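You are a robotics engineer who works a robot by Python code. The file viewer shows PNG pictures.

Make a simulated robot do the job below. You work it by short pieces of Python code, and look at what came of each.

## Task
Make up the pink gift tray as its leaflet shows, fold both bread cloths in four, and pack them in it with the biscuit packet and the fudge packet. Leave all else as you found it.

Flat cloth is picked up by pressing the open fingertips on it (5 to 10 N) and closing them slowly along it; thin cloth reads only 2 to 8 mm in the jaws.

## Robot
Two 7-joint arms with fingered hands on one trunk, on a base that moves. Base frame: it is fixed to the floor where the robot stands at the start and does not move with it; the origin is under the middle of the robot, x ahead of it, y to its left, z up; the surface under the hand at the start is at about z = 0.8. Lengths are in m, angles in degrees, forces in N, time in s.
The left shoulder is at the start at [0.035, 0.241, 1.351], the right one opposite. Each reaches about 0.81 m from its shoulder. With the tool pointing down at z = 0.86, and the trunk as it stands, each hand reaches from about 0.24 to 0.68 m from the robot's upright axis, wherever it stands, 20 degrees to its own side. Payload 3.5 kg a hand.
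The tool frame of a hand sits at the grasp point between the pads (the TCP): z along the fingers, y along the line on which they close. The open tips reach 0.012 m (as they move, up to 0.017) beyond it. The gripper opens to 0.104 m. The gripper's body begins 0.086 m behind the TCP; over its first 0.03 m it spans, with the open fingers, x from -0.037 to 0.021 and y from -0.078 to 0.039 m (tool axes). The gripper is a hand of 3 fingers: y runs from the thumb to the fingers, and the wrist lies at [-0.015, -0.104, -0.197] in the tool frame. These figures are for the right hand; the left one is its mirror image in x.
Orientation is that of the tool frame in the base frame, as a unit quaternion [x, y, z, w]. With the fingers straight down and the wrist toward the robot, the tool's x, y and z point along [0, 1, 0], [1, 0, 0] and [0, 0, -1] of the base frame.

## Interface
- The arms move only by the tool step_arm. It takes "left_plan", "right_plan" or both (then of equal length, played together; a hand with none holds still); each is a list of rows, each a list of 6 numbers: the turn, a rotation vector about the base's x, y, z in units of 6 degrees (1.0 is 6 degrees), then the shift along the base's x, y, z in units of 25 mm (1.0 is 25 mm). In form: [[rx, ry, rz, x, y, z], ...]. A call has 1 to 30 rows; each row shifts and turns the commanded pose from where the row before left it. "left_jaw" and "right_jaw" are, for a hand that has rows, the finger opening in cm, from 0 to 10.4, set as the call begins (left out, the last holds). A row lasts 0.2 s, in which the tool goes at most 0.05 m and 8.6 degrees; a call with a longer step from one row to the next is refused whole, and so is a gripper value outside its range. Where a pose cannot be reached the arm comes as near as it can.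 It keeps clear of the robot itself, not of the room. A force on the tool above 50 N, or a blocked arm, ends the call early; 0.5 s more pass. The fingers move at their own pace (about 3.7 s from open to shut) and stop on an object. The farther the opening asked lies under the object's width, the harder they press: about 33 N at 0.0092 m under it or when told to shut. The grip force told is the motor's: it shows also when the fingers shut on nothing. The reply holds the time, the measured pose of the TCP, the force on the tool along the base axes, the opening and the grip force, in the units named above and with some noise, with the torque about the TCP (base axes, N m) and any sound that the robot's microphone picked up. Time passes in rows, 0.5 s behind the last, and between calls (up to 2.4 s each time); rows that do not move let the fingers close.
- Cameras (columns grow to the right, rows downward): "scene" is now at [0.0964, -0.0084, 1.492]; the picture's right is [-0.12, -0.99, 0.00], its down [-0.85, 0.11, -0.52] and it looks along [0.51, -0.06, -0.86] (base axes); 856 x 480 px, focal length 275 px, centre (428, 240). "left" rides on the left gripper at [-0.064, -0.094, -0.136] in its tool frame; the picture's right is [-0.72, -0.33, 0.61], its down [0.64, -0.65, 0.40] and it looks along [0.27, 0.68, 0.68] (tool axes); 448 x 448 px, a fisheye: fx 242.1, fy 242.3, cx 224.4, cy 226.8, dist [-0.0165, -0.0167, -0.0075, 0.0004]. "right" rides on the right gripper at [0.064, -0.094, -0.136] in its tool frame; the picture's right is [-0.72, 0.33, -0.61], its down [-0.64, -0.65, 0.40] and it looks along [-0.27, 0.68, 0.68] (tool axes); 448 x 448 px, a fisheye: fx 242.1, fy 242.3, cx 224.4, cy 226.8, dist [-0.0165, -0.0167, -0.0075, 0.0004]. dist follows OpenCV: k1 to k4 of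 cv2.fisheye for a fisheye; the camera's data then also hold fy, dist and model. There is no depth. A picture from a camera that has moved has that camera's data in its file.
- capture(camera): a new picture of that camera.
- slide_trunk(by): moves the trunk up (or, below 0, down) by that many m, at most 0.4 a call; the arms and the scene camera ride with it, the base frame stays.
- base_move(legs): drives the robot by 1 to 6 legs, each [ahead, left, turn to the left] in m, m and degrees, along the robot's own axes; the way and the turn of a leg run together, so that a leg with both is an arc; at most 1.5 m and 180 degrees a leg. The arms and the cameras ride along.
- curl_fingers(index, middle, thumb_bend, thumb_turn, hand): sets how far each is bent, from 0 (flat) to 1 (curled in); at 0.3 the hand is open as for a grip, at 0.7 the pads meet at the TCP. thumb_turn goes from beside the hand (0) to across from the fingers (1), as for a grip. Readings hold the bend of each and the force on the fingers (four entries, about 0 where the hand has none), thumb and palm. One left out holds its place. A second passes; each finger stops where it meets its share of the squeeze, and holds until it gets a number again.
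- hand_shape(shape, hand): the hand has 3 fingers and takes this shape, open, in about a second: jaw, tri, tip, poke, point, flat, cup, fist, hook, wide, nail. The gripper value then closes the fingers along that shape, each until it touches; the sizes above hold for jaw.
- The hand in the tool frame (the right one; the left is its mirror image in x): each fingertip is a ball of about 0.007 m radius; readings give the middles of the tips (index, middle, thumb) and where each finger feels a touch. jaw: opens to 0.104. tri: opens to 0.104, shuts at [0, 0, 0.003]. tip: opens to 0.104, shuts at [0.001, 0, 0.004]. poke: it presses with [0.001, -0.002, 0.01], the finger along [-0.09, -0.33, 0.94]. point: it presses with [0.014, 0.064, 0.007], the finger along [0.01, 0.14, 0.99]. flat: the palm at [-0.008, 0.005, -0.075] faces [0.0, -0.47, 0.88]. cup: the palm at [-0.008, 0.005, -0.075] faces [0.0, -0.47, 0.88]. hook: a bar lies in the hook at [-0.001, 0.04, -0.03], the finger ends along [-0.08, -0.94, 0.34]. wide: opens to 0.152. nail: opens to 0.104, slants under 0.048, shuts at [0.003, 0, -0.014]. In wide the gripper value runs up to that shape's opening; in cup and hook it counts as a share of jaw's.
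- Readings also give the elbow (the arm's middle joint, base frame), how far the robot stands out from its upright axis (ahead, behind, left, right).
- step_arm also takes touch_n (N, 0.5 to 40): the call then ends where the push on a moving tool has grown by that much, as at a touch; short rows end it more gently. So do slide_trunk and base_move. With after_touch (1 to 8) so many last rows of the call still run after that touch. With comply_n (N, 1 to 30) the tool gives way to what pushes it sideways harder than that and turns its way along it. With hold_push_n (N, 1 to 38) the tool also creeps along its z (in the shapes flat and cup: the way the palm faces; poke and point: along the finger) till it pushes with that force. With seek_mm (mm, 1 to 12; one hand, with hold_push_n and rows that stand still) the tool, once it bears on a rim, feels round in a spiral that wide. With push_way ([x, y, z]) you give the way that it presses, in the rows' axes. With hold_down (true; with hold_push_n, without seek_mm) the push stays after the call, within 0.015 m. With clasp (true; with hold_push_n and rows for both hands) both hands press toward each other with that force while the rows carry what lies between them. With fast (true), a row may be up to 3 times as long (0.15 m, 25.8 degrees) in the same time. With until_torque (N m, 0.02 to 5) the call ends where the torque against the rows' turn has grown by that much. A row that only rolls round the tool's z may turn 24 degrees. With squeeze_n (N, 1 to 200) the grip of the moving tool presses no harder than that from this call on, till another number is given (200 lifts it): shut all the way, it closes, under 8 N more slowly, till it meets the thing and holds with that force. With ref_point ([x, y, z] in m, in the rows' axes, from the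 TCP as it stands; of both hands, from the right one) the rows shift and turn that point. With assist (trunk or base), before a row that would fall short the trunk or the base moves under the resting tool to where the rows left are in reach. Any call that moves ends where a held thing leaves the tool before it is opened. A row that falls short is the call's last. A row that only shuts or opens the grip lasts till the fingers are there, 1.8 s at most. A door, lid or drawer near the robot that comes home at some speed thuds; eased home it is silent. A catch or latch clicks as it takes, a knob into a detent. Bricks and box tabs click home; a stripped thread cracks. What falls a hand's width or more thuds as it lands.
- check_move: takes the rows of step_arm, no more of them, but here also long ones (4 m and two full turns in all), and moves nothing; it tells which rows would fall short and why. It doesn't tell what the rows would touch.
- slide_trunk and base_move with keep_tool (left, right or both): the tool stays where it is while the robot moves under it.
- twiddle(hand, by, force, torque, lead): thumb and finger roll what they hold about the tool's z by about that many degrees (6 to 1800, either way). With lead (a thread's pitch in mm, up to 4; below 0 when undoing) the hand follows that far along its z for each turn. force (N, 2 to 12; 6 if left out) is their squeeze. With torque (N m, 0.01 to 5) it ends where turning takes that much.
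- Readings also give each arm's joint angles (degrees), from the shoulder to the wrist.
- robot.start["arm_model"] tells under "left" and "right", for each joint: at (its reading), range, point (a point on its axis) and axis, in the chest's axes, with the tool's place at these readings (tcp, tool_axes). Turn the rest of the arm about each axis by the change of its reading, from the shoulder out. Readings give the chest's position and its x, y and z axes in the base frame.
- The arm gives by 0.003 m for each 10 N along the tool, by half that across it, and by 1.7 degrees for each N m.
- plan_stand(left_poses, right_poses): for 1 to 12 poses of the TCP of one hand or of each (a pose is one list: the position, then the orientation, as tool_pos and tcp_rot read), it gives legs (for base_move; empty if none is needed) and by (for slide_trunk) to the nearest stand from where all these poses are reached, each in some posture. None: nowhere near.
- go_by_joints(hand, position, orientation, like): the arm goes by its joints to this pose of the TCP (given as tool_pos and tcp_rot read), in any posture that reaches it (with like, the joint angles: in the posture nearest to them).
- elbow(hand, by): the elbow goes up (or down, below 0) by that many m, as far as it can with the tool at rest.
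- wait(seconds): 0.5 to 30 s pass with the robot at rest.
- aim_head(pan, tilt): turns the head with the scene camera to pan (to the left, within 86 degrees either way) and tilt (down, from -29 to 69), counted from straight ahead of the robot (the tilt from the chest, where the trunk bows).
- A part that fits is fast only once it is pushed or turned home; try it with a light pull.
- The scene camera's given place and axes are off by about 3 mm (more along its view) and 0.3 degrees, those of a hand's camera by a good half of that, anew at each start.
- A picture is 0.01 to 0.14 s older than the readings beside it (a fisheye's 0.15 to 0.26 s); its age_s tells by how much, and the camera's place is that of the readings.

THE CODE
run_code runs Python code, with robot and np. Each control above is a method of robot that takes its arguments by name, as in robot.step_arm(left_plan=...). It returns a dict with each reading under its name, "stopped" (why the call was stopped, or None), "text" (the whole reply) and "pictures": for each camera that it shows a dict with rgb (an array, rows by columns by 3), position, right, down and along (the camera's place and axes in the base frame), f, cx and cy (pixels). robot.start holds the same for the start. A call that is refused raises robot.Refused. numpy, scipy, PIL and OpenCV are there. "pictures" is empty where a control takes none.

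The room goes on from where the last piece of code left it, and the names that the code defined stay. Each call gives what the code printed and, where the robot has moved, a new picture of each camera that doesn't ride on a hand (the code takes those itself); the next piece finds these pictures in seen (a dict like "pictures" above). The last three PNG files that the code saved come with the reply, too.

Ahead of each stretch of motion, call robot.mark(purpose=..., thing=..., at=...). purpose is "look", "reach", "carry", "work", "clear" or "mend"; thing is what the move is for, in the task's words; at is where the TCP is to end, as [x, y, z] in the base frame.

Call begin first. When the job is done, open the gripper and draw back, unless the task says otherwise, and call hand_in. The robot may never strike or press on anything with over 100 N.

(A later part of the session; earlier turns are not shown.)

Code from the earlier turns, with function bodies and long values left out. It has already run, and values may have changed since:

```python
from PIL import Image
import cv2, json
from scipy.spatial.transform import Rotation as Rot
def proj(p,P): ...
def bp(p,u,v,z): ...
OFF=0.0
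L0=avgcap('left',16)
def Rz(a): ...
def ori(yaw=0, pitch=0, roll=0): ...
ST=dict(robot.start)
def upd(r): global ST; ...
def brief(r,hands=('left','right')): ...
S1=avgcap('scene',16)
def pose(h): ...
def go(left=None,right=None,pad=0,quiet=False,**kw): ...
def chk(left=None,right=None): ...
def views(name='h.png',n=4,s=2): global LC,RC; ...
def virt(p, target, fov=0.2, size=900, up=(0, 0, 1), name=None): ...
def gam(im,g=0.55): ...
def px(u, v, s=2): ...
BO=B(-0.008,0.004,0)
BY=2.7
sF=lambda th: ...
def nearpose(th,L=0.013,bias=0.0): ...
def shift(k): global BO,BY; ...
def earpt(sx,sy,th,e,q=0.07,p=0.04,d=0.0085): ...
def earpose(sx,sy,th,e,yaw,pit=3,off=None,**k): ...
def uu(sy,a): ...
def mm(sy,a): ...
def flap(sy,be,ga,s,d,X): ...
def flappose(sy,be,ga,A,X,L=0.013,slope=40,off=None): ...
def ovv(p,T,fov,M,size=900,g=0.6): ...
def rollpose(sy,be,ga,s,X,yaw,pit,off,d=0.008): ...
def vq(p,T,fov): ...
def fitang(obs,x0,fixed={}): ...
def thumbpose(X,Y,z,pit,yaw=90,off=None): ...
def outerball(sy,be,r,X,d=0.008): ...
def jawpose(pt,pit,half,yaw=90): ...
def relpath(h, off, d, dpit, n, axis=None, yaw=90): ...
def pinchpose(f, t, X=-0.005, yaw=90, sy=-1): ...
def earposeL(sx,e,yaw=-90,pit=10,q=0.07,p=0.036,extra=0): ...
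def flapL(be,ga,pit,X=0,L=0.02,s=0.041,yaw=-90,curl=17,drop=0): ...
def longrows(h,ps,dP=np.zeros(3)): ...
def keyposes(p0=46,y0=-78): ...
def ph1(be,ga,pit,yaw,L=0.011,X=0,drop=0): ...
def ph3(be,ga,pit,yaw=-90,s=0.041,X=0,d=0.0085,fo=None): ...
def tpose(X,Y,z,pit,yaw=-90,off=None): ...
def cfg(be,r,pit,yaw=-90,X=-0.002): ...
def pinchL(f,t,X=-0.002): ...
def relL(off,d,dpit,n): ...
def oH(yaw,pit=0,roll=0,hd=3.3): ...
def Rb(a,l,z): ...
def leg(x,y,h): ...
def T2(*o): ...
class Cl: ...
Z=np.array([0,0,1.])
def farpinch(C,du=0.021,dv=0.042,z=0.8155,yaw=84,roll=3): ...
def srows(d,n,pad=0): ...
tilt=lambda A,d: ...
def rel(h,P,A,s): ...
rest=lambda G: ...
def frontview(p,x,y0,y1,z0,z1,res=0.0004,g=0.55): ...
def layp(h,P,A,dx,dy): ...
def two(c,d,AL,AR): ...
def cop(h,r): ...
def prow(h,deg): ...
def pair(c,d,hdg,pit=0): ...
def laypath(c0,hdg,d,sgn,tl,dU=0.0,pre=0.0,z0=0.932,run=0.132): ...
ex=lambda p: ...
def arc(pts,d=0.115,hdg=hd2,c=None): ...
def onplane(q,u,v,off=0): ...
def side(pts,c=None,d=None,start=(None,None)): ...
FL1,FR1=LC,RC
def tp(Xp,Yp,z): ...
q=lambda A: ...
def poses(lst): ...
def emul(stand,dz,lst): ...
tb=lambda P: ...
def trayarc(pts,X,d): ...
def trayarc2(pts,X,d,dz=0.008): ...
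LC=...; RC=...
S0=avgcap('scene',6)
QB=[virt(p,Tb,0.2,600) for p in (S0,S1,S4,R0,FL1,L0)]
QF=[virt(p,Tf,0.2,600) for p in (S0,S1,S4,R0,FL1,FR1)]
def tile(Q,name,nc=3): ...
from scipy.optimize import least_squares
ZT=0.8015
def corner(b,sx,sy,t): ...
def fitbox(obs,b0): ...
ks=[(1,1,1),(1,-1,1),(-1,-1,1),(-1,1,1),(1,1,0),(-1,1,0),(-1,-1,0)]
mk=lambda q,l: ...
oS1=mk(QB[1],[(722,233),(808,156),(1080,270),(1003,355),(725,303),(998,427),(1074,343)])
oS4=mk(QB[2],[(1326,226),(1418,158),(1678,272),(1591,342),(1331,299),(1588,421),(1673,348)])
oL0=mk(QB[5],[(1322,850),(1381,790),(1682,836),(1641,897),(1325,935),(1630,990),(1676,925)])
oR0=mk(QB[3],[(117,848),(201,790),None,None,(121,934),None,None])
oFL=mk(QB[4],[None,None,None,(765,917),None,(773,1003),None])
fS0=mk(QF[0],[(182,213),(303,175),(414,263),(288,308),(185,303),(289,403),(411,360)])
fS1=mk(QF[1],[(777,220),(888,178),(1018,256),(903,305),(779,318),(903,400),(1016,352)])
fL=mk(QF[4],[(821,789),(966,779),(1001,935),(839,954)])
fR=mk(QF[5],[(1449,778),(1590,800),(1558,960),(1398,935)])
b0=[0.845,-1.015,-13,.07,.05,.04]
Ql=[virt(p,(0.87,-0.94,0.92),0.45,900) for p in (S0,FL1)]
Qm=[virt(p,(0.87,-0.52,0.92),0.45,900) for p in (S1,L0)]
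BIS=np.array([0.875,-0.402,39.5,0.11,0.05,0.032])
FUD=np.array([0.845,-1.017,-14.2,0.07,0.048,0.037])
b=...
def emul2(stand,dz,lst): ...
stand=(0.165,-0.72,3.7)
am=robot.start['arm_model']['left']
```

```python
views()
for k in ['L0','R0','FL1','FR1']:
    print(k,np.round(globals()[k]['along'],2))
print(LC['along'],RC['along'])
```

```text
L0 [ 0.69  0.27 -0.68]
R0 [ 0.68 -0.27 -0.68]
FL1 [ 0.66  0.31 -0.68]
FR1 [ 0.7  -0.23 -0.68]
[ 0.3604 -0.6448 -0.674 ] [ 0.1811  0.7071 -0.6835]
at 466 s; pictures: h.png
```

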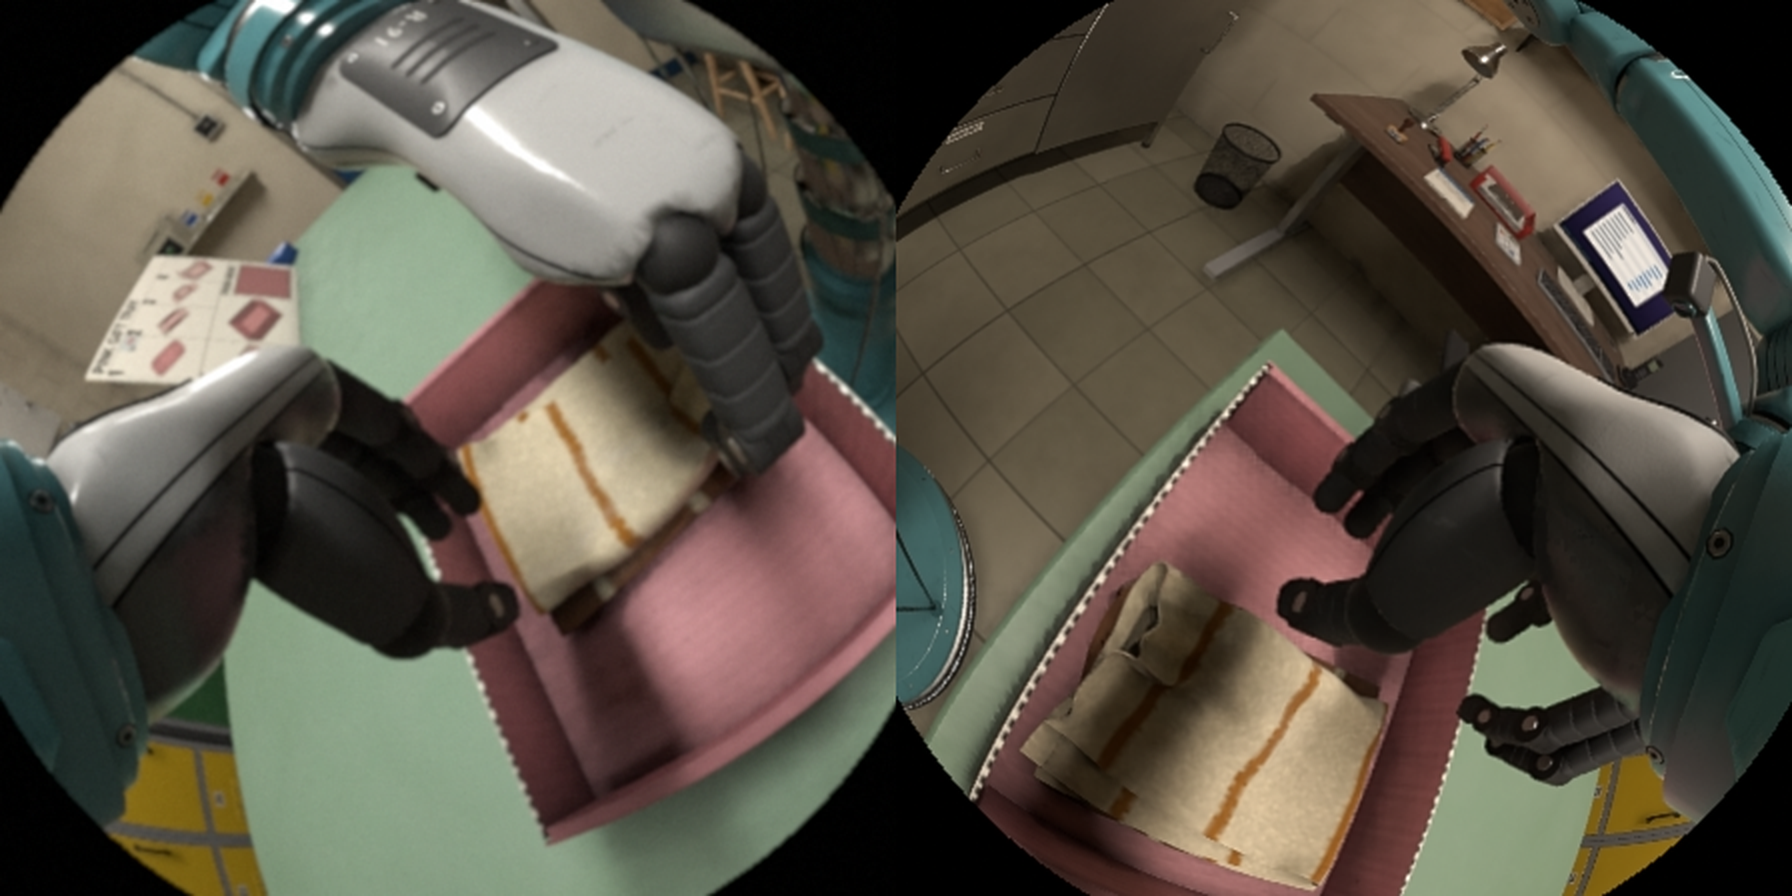

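```python
q=virt(LC,(0.15,-0.355,0.72),1.0,1000)
im=gam(q['rgb']) if True else q['rgb']
im=np.ascontiguousarray(im)
bx,by,bh=ST['robot x, y, heading']
for a in [0,0.1,0.2,0.3]:
    pts=np.array([np.array([bx,by,0])+Rz(bh)@np.array([a,0,z]) for z in np.arange(0.1,1.25,0.1)])
    uv=proj(q,pts)
    for i,(u,v) in enumerate(uv):
        cv2.circle(im,(int(u),int(v)),3,(255,255,0),-1);cv2.putText(im,'%.1f,%.1f'%(a,0.1+0.1*i),(int(u)+4,int(v)),0,0.4,(255,255,0),1)
Image.fromarray(im).save('b.png')
```

```text
at 466 s; pictures: b.png
```

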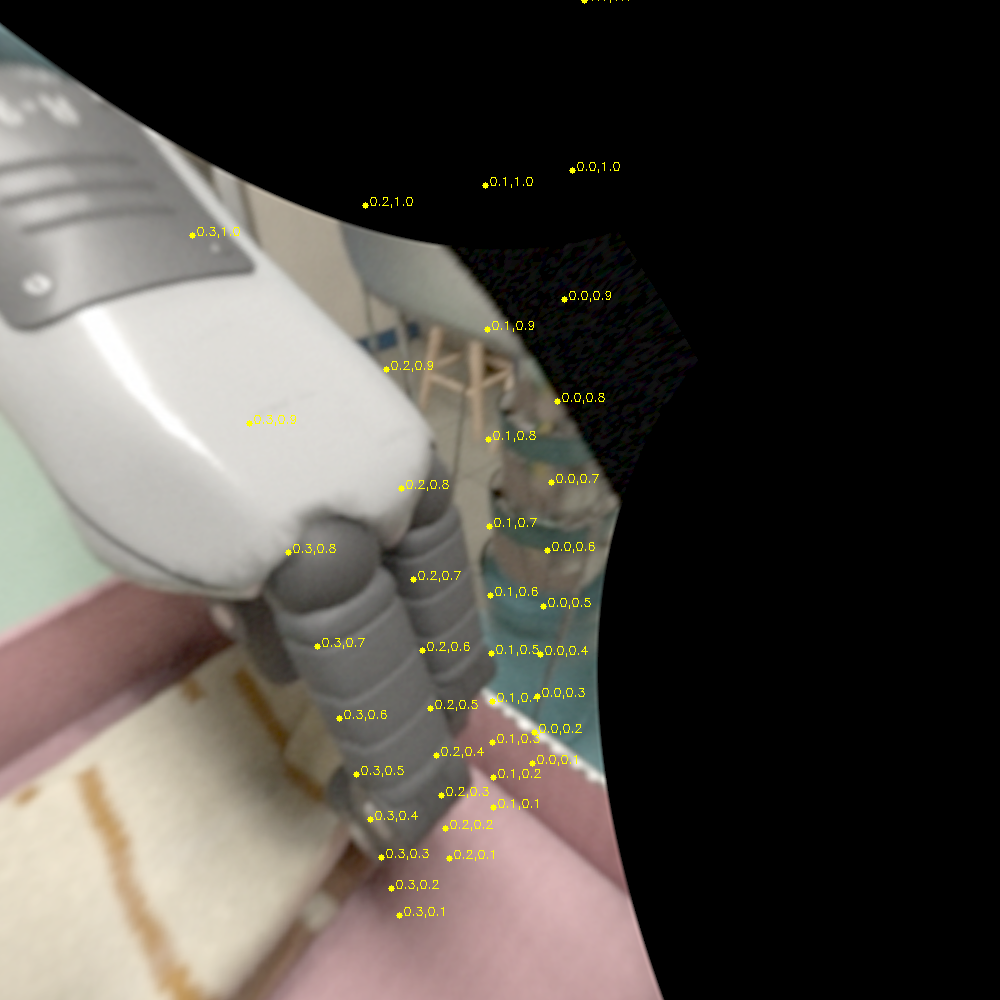

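```python
def ttop(p,z,x0=-0.13,x1=0.13,y0=-0.16,y1=0.16,res=0.0004,g=0.02):
    xs=np.arange(x1,x0,-res);ys=np.arange(y1,y0,-res);X,Y=np.meshgrid(xs,ys,indexing='ij')
    W=np.stack([X,Y,np.zeros_like(X)],-1)@Rz(BY).T+np.array([BO[0],BO[1],z])
    uv=proj(p,W).astype(np.float32);im=cv2.remap(p['rgb'],uv[...,0]-OFF,uv[...,1]-OFF,cv2.INTER_CUBIC);ov=im.copy()
    for x in np.arange(np.ceil(x0/g)*g,x1,g):
        r=int(round((x1-x)/res));cv2.line(ov,(0,r),(im.shape[1],r),(0,255,255),1);cv2.putText(im,'%.2f'%x,(2,r-2),0,0.4,(0,255,255),1)
    for y in np.arange(np.ceil(y0/g)*g,y1,g):
        c=int(round((y1-y)/res));cv2.line(ov,(c,0),(c,im.shape[0]),(0,255,255),1);cv2.putText(im,'%.2f'%y,(c+2,12),0,0.4,(0,255,255),1)
    return cv2.addWeighted(im,0.8,ov,0.2,0)
Image.fromarray(np.hstack([ttop(LC,0.808),ttop(RC,0.815)])).save('t.png')
for stand in [(0.215,-0.72,3.7),(0.215,-0.70,3.7)]:
  for rl,rr,pl,pr in [(25,-25,4,4),(30,-25,4,4)]:
    GL=(np.array([BIS[0],BIS[1],0.82]),ori(BIS[2]-90,pl,rl));GR=(np.array([FUD[0],FUD[1],0.822]),ori(FUD[2]+90,pr,rr))
    a=emul(stand,0,[((GL[0]+[-.05,-.03,.09],GL[1]),(GR[0]+[-.07,0,.1],GR[1])),(GL,GR)])
    print(stand,rl,rr,a)
```

```text
(0.215, -0.72, 3.7) 25 -25 ['every row is in reach']
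(0.215, -0.72, 3.7) 30 -25 ['every row is in reach']
(0.215, -0.7, 3.7) 25 -25 ['every row is in reach']
(0.215, -0.7, 3.7) 30 -25 ['every row is in reach']
at 466 s; pictures: scene, t.png
```

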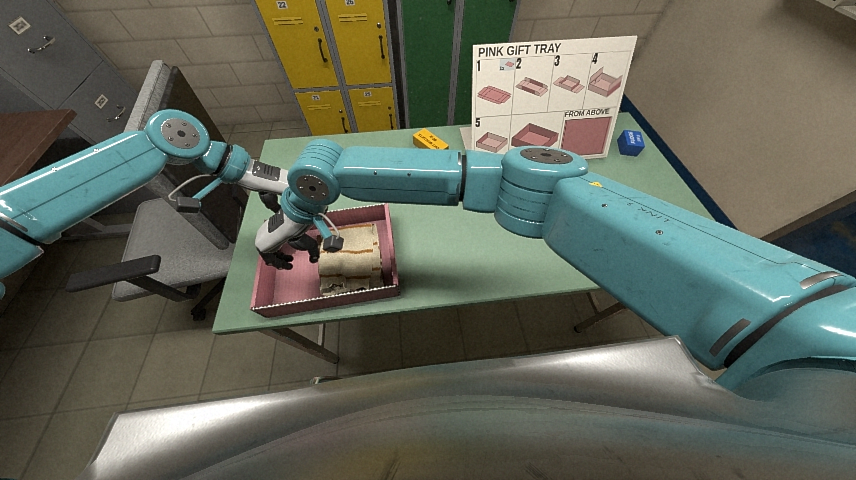

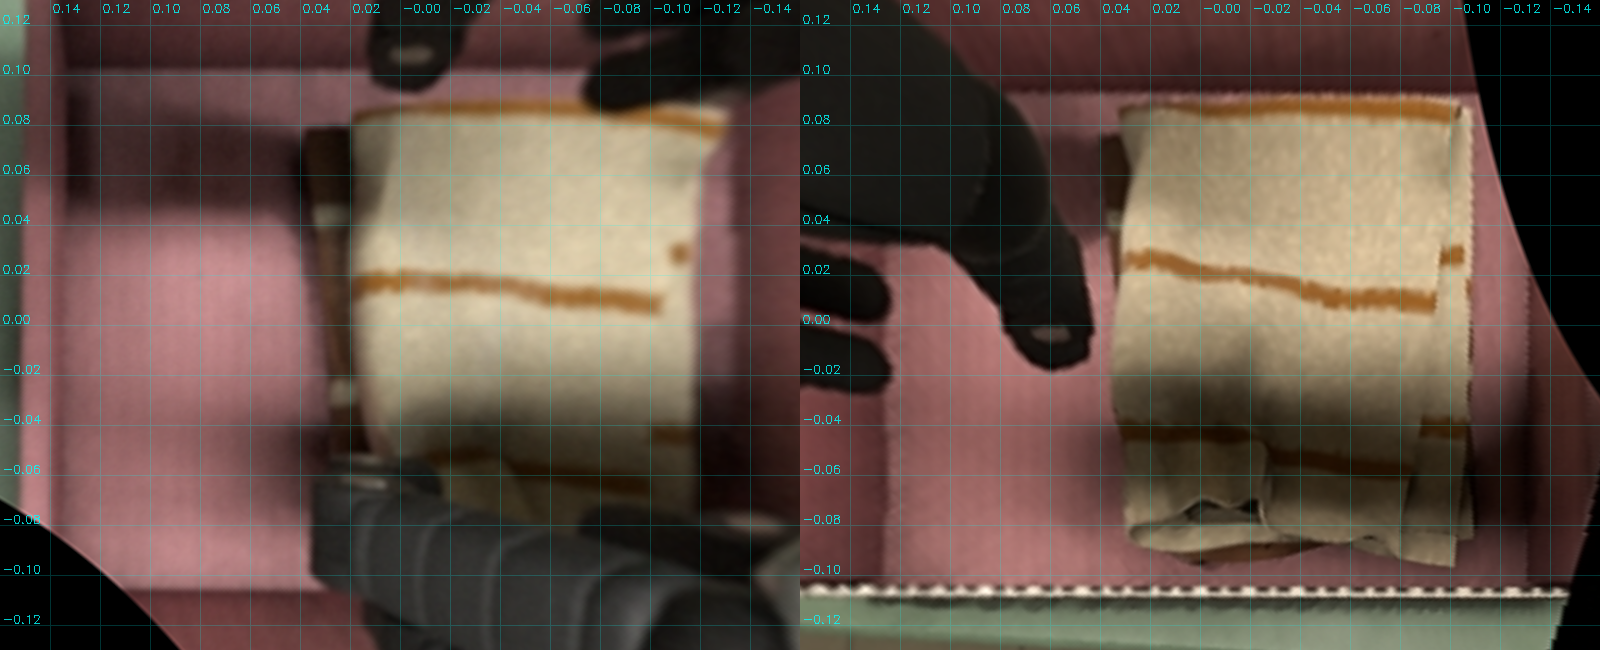

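```python
PL=(tp(-0.042,0.075,0.822),ori(BY-90,4,25));PR=(tp(0.058,0.074,0.824),ori(BY+90,4,-25))
for stand in [(0.0,-0.20,5),(0.03,-0.20,5),(0.06,-0.22,5),(0.03,-0.26,5),(0.0,-0.15,5),(0.03,-0.26,12)]:
    a=emul(stand,0,[((PL[0]+[0,0,.1],PL[1]),None),(PL,None)])
    b=emul(stand,0,[(None,(PR[0]+[0,0,.1],PR[1])),(None,PR)])
    print(stand,a,b)
```

```text
(0.0, -0.2, 5) ['left hand would fall short: row 1, 2 (row 1: the arm would meet the other arm; short by 0.035 m and 7.0 degrees; the last pose is in reach with the tr'] ['every row is in reach']
(0.03, -0.2, 5) ['left hand would fall short: row 1, 2 (row 1: the arm would meet the other arm; short by 0.038 m and 7.0 degrees; the last pose is in reach with the tr'] ['every row is in reach']
(0.06, -0.22, 5) ['left hand would fall short: row 2 (row 2: the arm would meet the other arm; short by 0.06 m and 0.0 degrees; another posture of the arm reaches the la'] ['every row is in reach']
(0.03, -0.26, 5) ['left hand would fall short: row 2 (row 2: the arm would meet the other arm; short by 0.075 m and 0.0 degrees; the last pose is in reach with the trunk'] ['every row is in reach']
(0.0, -0.15, 5) ['left hand would fall short: row 1, 2 (row 1: the arm would meet the other arm; short by 0.077 m and 11.0 degrees; the last pose is in reach with the t'] ['every row is in reach']
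(0.03, -0.26, 12) ['left hand would fall short: row 1, 2 (row 1: the arm would meet the other arm; short by 0.022 m and 5.0 degrees; the last pose is in reach with the tr'] ['every row is in reach']
at 466 s; pictures: scene
```

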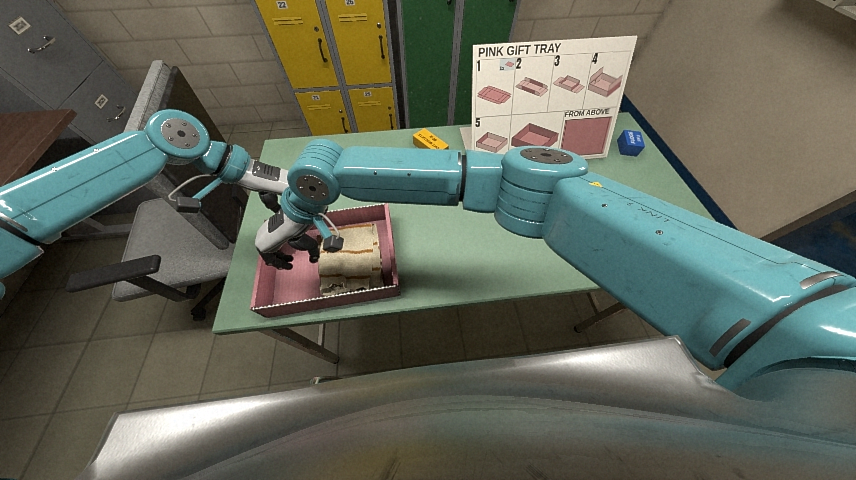

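```python
for stand in [(0.03,-0.20,5),(0.05,-0.24,5),(0.03,-0.26,5),(0.06,-0.28,8)]:
    o=np.array([stand[0],stand[1],0]);Rs=Rz(stand[2])
    WR=(o+Rs@np.array([0.46,-0.15,0.96]),PR[1]);WL=(o+Rs@np.array([0.46,0.36,0.96]),PL[1])
    up=lambda G,h=0.1:(G[0]+Z*h,G[1])
    print(stand,emul(stand,0,[(WL,WR),(WL,up(PR)),(WL,PR),(WL,up(PR)),(up(PL),WR),(PL,WR)]))
```

```text
(0.03, -0.2, 5) ['every row is in reach']
(0.05, -0.24, 5) ['every row is in reach']
(0.03, -0.26, 5) ['every row is in reach']
(0.06, -0.28, 8) ['every row is in reach']
at 466 s; pictures: scene
```

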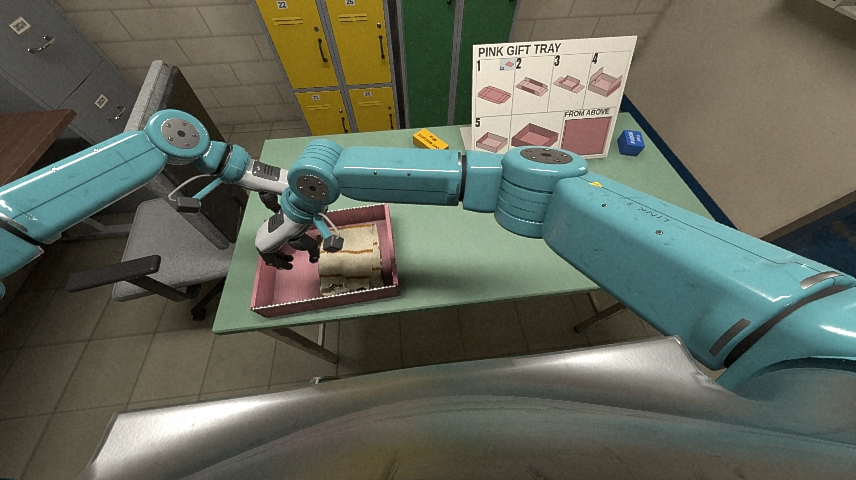

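```python
robot.mark(purpose='reach',thing='biscuit packet and fudge packet',at=[0.875,-0.402,0.82])
r=upd(robot.base_move(legs=[leg(0.215,-0.71,3.7)]));brief(r,['left','right'])
print(r['stopped'],ST['robot x, y, heading'],ST['chest position'])
```

```text
t 468.5 stopped: None
  left pos [0.6781, -0.4772, 0.9261] F [-0.6, -0.8, -0.6] T [0.05, -0.07, 0.05] open 0.0296 grip 0.1 ff [0.0, 0.1, 0.0, 0.0, 0.0, 0.0]
  right pos [0.5736, -0.4881, 0.9234] F [0.4, 0.2, -0.2] T [-0.04, 0.07, 0.03] open 0.0316 grip 0.0 ff [0.0, 0.0, 0.0, 0.0, 0.0, 0.0]
None [0.2041, -0.7166, 3.2] [0.2388, -0.7142, 1.2519]
at 468 s; pictures: scene
```

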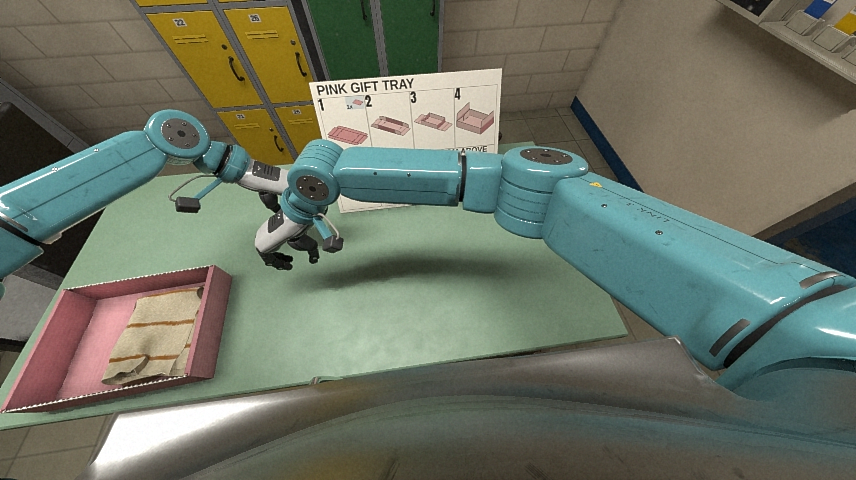

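```python
def grasps(rl,rr):
    return (np.array([BIS[0],BIS[1],0.819]),ori(BIS[2]-90,4,rl)),(np.array([FUD[0],FUD[1],0.822]),ori(FUD[2]+90,4,rr))
back=lambda G,d:(G[0]-d*G[1][:,2],G[1])
for rl,rr in [(25,-25),(28,-28),(31,-30)]:
    GL,GR=grasps(rl,rr)
    print(rl,rr,emul2(ST['robot x, y, heading'],0,[(back(GL,0.09),back(GR,0.09)),(back(GL,-0.004),back(GR,-0.004))]))
```

```text
25 -25 ['every row is in reach']
28 -28 ['every row is in reach']
31 -30 ['every row is in reach']
at 468 s; pictures: scene
```

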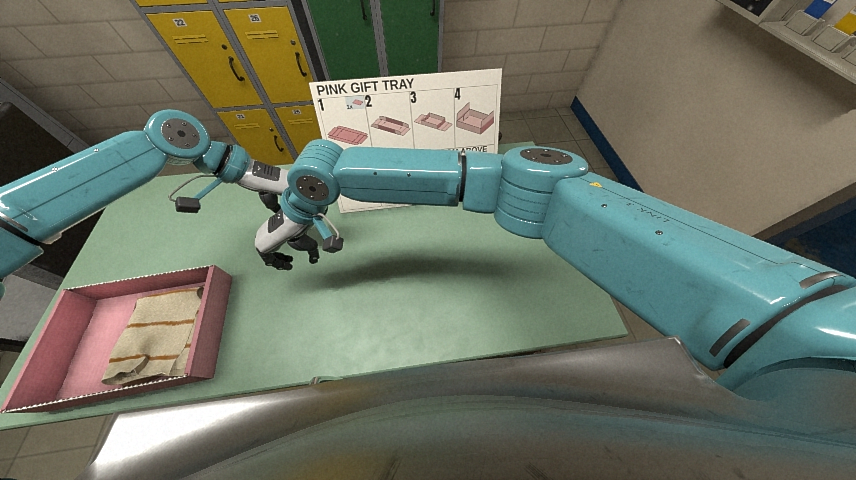

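```python
GL,GR=grasps(26,-25)
aL=back(GL,0.085);aR=back(GR,0.085)
PLc,ALc=pose('left');PRc,ARc=pose('right')
def bez(P0,A0,C,P1,A1,n):
    out=[];R0_=Rot.from_matrix(A0);d=(Rot.from_matrix(A1)*R0_.inv()).as_rotvec()
    for i in range(n+1):
        t=i/n;s=0.5*t+0.5*(3*t*t-2*t**3)
        out.append(((1-s)**2*P0+2*s*(1-s)*np.array(C)+s*s*P1,(Rot.from_rotvec(d*s)*R0_).as_matrix()))
    return out
pl=bez(PLc,ALc,(0.77,-0.43,0.94),*aL,16);pr=bez(PRc,ARc,(0.66,-0.99,0.95),*aR,18)
pl=pl+[pl[-1]]*2
print(max(np.linalg.norm(pr[i+1][0]-pr[i][0]) for i in range(18)))
t=chk(pl,pr)['text']
if 'every row' in t:
    robot.mark(purpose='reach',thing='biscuit packet and fudge packet',at=list(map(float,aR[0])))
    r=go(pl,pr,left_jaw=8.0,right_jaw=7.5)
    views()
```

```text
0.04915149266114113
every row is in reach
left fingertips at the last pose, as now bent (base frame): [[0.853, -0.441, 0.89], [0.865, -0.431, 0.898], [0.829, -0.402, 0.891]]
right fingertips at the last pose, as now bent (base frame): [[0.81, -0.991, 0.894], [0.825, -0.995, 0.901], [0.805, -1.036, 0.894]]
t 472.4 stopped: None
  left pos [0.8428, -0.4213, 0.8947] F [-1.8, -0.3, -0.6] T [0.01, -0.28, 0.13] open 0.0809 grip 0.1 ff [0.0, 0.1, 0.0, 0.0, 0.0, 0.1]
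  right pos [0.8093, -1.0135, 0.8983] F [-0.3, -0.6, -0.4] T [0.13, -0.04, 0.01] open 0.0728 grip 0.0 ff [0.0, 0.0, 0.1, 0.1, 0.1, 0.1]
at 472 s; pictures: scene, h.png
```

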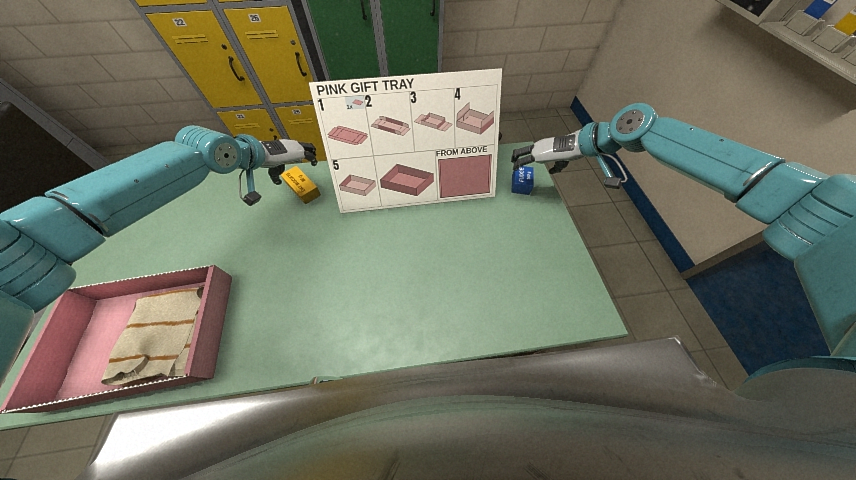

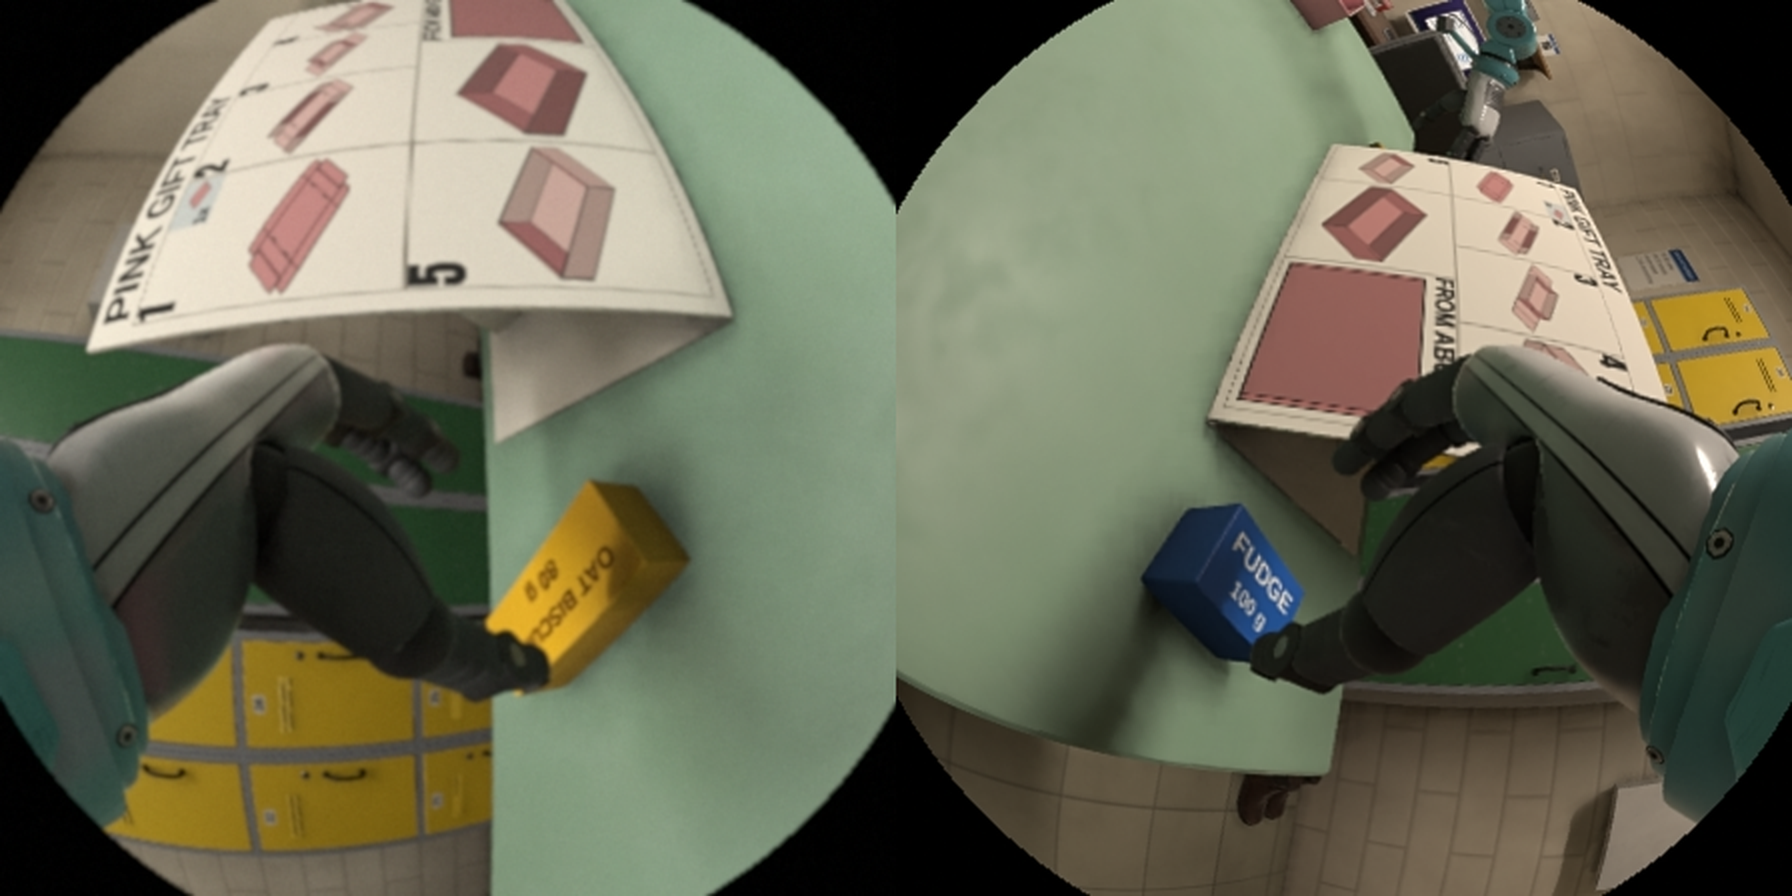

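```python
def drawbox(q,cs,col=(255,0,255)):
    im=np.ascontiguousarray(q['rgb']).copy()
    for a in cs:
        for b in cs:
            if sum(x!=y for x,y in zip(a,b))==1 and a<b:
                u=proj(q,cs[a]);v=proj(q,cs[b]);cv2.line(im,tuple(np.round(u).astype(int).tolist()),tuple(np.round(v).astype(int).tolist()),col,1)
    return dict(q,rgb=im)
allc=lambda b:{(sx,sy,t):corner(b,sx,sy,t) for sx in (1,-1) for sy in (1,-1) for t in (0,1)}
qb=virt(LC,(0.875,-0.402,0.82),0.16,900);qf=virt(RC,(0.845,-1.017,0.82),0.13,900)
tile([drawbox(qb,allc(BIS)),drawbox(qf,allc(FUD))],'b.png',2)
```

```text
at 472 s; pictures: b.png
```

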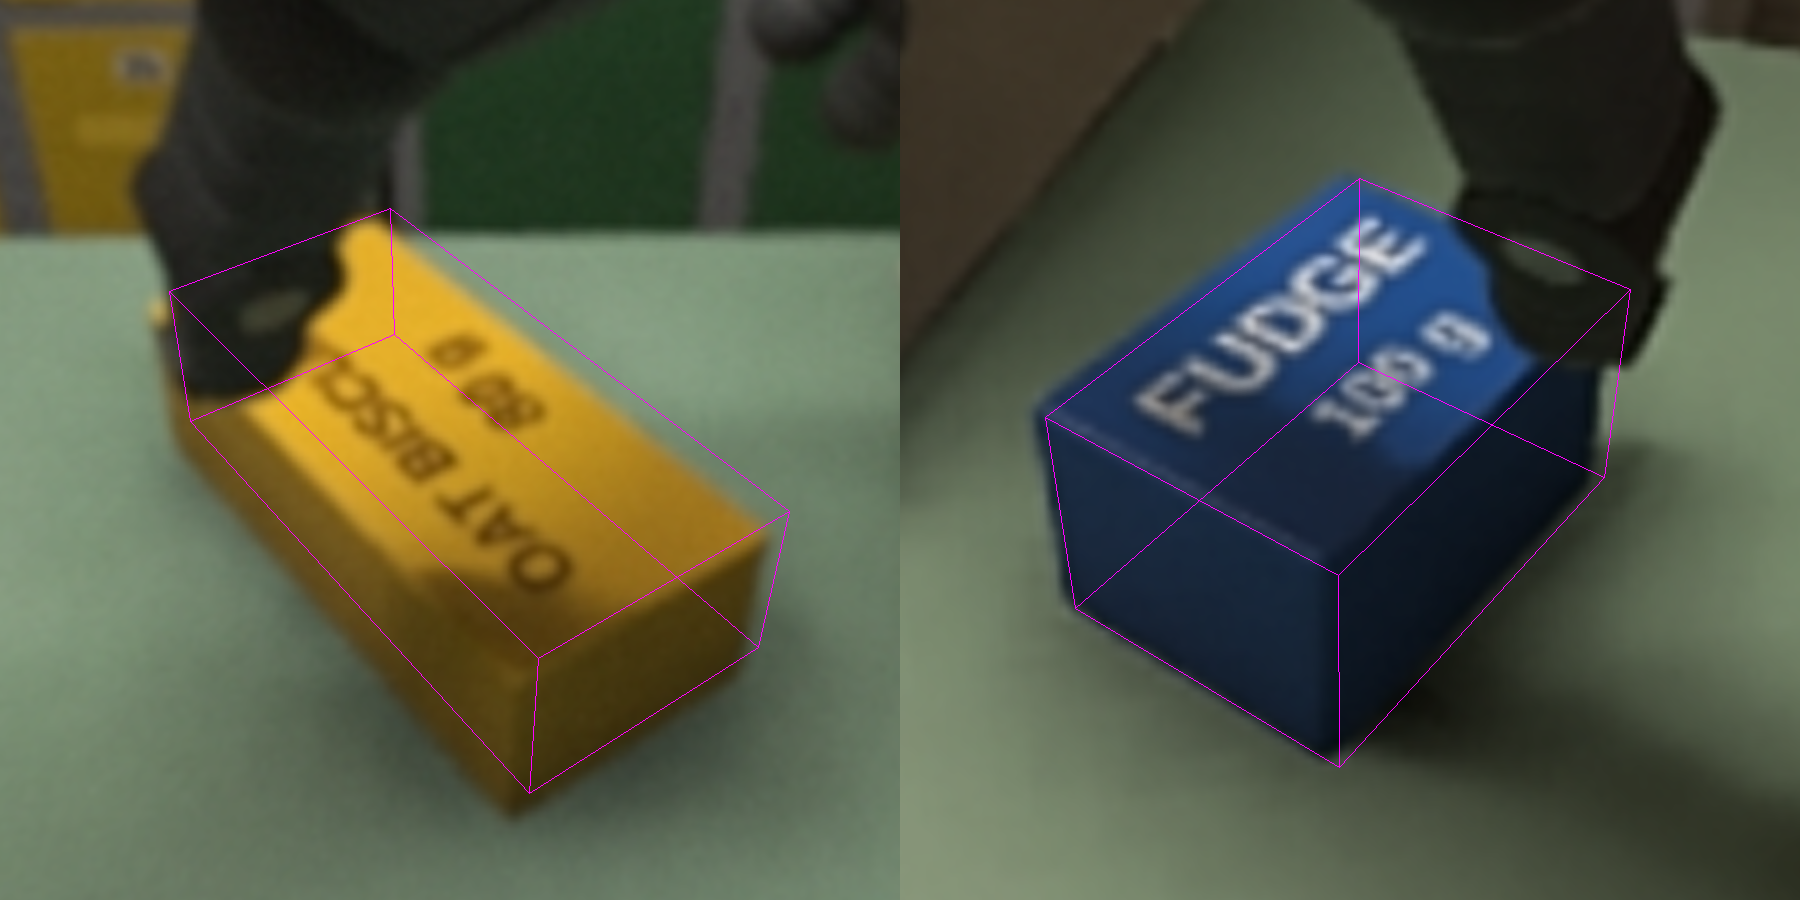

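```python
def fitbox2(obs,b0,w=0.0):
    def res(b):
        o=[]
        for q,s,u,v in obs: o+=list(proj(q,corner(b,*s))-np.array([u,v]))
        return np.array(o+list(w*(b[3:]-b0[3:])))
    s=least_squares(res,b0,x_scale=[.01,.01,1,.01,.01,.01]);return s.x,np.sqrt(np.mean(s.fun**2))
ob=[(qb,(1,1,1),150,303),(qb,(1,-1,1),372,218),(qb,(-1,-1,1),772,535),(qb,(-1,1,1),520,682),(qb,(1,1,0),174,438),(qb,(-1,1,0),514,823),(qb,(-1,-1,0),744,668)]
of=[(qf,(1,1,1),448,170),(qf,(-1,1,1),131,404),(qf,(-1,-1,1),428,562),(qf,(-1,1,0),165,600),(qf,(-1,-1,0),432,760),(qf,(1,-1,0),696,468)]
BIS2,e1=fitbox2(ob,BIS,1000);FUD2,e2=fitbox2(of,FUD,1000)
print(np.round(BIS2,4).tolist(),e1);print(np.round(FUD2,4).tolist(),e2)
print('leaflet BR',bp(*px(1207,422),ZT),'foot',bp(*px(1357,560),ZT),'BL',bp(*px(733,318),ZT),bp(*px(497,443),ZT))
```

```text
[0.8697, -0.3993, 39.5416, 0.11, 0.0491, 0.0327] 1.3580845942588875
[0.846, -1.015, -14.0332, 0.0702, 0.0487, 0.0377] 1.1523312979990015
leaflet BR [ 0.80739837 -0.93254069  0.8015    ] foot [ 1.00094005 -0.92262013  0.8015    ] BL [ 0.77359929 -0.51475591  0.8015    ] [ 0.96543983 -0.50181961  0.8015    ]
at 472 s; pictures: none, as the robot has not moved
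```

```python
BIS,FUD=BIS2,FUD2
GL=(np.array([BIS[0],BIS[1],0.8235])+Rz(BIS[2])@np.array([0.0,0,0]),ori(BIS[2]-90,4,26))
GR=(np.array([FUD[0],FUD[1],0.827])+Rz(FUD[2])@np.array([-0.002,0,0]),ori(FUD[2]+90,4,-25))
def easeseg(h,G,n,start=None):
    P0,A0=start if start is not None else pose(h)
    return bez(P0,A0,(P0+G[0])/2,G[0],G[1],n)
pl=easeseg('left',GL,6);pr=easeseg('right',GR,6)
t=chk(pl,pr)['text']
if 'every row' in t:
    robot.mark(purpose='reach',thing='biscuit packet and fudge packet',at=list(map(float,GR[0])))
    r=go(pl,pr)
    if r['stopped'] is None and max(np.linalg.norm(r['left_contact_force']),np.linalg.norm(r['right_contact_force']))<4.5:
        r=upd(robot.step_arm(left_plan=[[0]*6],right_plan=[[0]*6],left_jaw=0,right_jaw=0,squeeze_n=12));brief(r,['left','right'])
    views()
```

```text
every row is in reach
left fingertips at the last pose, as now bent (base frame): [[0.895, -0.438, 0.821], [0.907, -0.429, 0.828], [0.841, -0.36, 0.818]]
right fingertips at the last pose, as now bent (base frame): [[0.849, -0.97, 0.824], [0.864, -0.974, 0.831], [0.835, -1.059, 0.822]]
t 474.1 stopped: None
  left pos [0.8691, -0.3987, 0.8235] F [-1.8, -0.1, 0.4] T [0.03, -0.2, 0.1] open 0.0809 grip 0.1 ff [0.0, 0.0, 0.0, 0.0, 0.0, 0.0]
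  right pos [0.8438, -1.0154, 0.827] F [0.2, -0.4, -0.7] T [0.12, -0.01, 0.05] open 0.0728 grip 0.0 ff [0.1, 0.0, 0.0, 0.1, 0.0, 0.1]
t 476.4 stopped: None
  left pos [0.8692, -0.3987, 0.8234] F [-1.9, -0.1, 0.2] T [0.02, -0.23, 0.11] open 0.0449 grip 12.0 ff [6.5, 4.0, 0.1, 0.0, 10.6, 0.0]
  right pos [0.8439, -1.0148, 0.8272] F [-0.2, -0.3, -0.2] T [0.09, -0.01, 0.04] open 0.0435 grip 11.6 ff [7.6, 4.3, 0.0, 0.1, 11.6, 0.0]
  >> left_mean force: [-1.64, -0.37, 0.44]
  >> right_mean force: [-0.16, -0.58, -0.41]
at 476 s; pictures: scene, h.png
```

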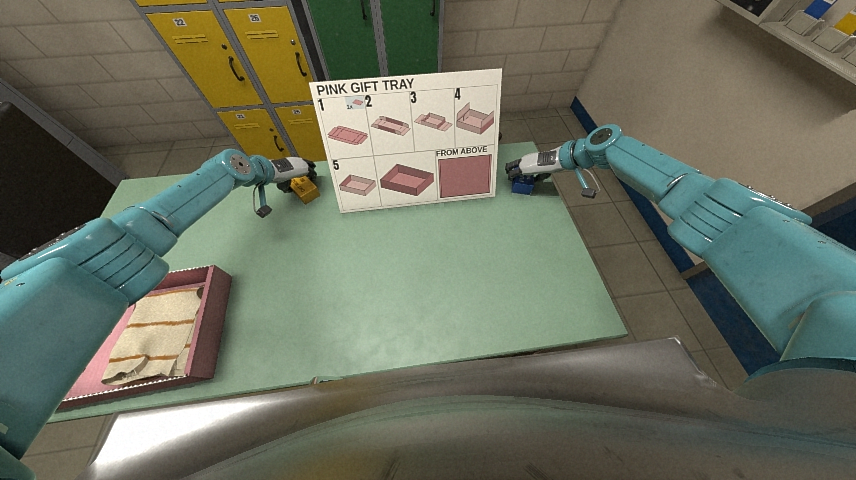

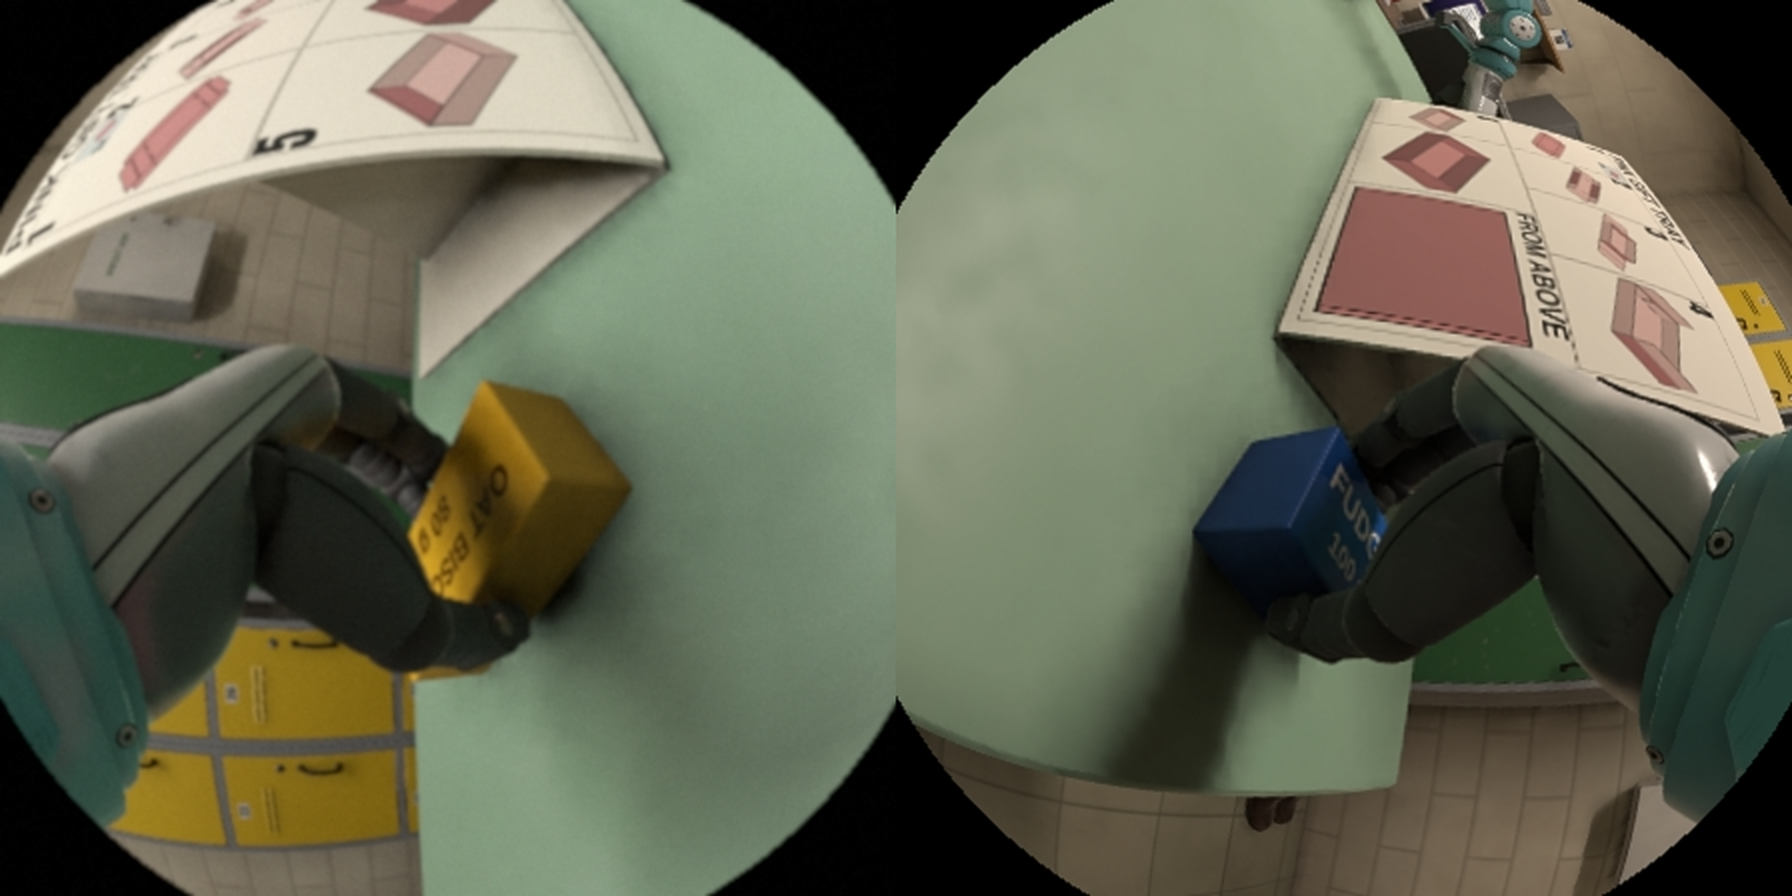

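```python
def cub(P0,A0,C1,C2,P1,A1,n,r0=0.15):
    R0_=Rot.from_matrix(A0);d=(Rot.from_matrix(A1)*R0_.inv()).as_rotvec()
    u=np.linspace(0,1,300)[:,None];B=(1-u)**3*P0+3*u*(1-u)**2*np.array(C1)+3*u*u*(1-u)*np.array(C2)+u**3*np.array(P1)
    L=np.r_[0,np.cumsum(np.linalg.norm(np.diff(B,axis=0),axis=1))];out=[]
    for i in range(n+1):
        t=i/n;s=0.35*t+0.65*(3*t*t-2*t**3)
        P=np.array([np.interp(s*L[-1],L,B[:,k]) for k in range(3)]);w=np.clip((s-r0)/(1-r0),0,1)
        out.append((P,(Rot.from_rotvec(d*w)*R0_).as_matrix()))
    return out
GLm,GRm=pose('left'),pose('right')
STD=(0.05,-0.24,5.0)
def rel2now(G,stand):
    bx,by,bh=ST['robot x, y, heading'];Rm=Rz(bh-stand[2]);return (np.array([bx,by,0])+Rm@(G[0]-np.array([stand[0],stand[1],0])),Rm@G[1])
PL=(tp(-0.042,0.075,0.825),Rz(BY-BIS[2])@GL[1]);PR=(tp(0.056,0.074,0.8285),Rz(BY-FUD[2])@GR[1])
CL=rel2now((tp(-0.042,0.075,0.925),PL[1]),STD);CR=rel2now((tp(0.056,-0.17,0.935),PR[1]),STD)
print(CL[0],CR[0])
pl=cub(*GLm,GLm[0]+[-0.01,0,0.13],(0.70,-0.40,0.95),*CL,16)
pr=cub(*GRm,GRm[0]+[-0.01,0,0.12],(0.70,-1.03,0.95),*CR,16)
print(np.round([p for p,a in pl],3).tolist());print(np.round([p for p,a in pr],3).tolist())
t=chk(pl,pr)['text']
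if 'every row' in t:
    robot.mark(purpose='carry',thing='biscuit packet and fudge packet',at=list(map(float,PL[0])))
    r=go(pl,pr)
    views()
```

```text
[ 0.59362139 -0.56883377  0.925     ] [ 0.71448274 -0.80340046  0.935     ]
[[0.869, -0.399, 0.823], [0.868, -0.399, 0.835], [0.864, -0.399, 0.851], [0.856, -0.399, 0.871], [0.842, -0.401, 0.892], [0.821, -0.404, 0.91], [0.795, -0.411, 0.924], [0.766, -0.421, 0.933], [0.736, -0.435, 0.937], [0.708, -0.451, 0.939], [0.682, -0.47, 0.938], [0.659, -0.49, 0.936], [0.639, -0.51, 0.934], [0.622, -0.529, 0.931], [0.609, -0.545, 0.928], [0.6, -0.559, 0.926], [0.594, -0.569, 0.925]]
[[0.844, -1.015, 0.827], [0.843, -1.015, 0.837], [0.84, -1.015, 0.852], [0.834, -1.015, 0.869], [0.823, -1.014, 0.889], [0.808, -1.012, 0.907], [0.787, -1.005, 0.923], [0.766, -0.991, 0.933], [0.747, -0.97, 0.939], [0.733, -0.945, 0.941], [0.723, -0.919, 0.941], [0.718, -0.893, 0.94], [0.715, -0.869, 0.939], [0.714, -0.847, 0.938], [0.713, -0.828, 0.937], [0.714, -0.813, 0.936], [0.714, -0.803, 0.935]]
every row is in reach
left fingertips at the last pose, as now bent (base frame): [[0.592, -0.598, 0.921], [0.607, -0.597, 0.929], [0.593, -0.538, 0.921]]
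right fingertips at the last pose, as now bent (base frame): [[0.707, -0.774, 0.931], [0.722, -0.773, 0.938], [0.719, -0.833, 0.93]]
t 480.0 stopped: None
  left pos [0.5939, -0.5689, 0.9253] F [-0.7, 0.4, -1.9] T [-0.11, -0.12, 0.06] open 0.0438 grip 12.5 ff [6.6, 4.1, 0.0, 0.1, 10.8, 0.1]
  right pos [0.7145, -0.8036, 0.9348] F [-0.3, -0.6, -2.0] T [0.18, -0.06, -0.01] open 0.0432 grip 11.7 ff [7.2, 4.3, 0.0, 0.0, 11.5, 0.0]
at 480 s; pictures: scene, h.png
```

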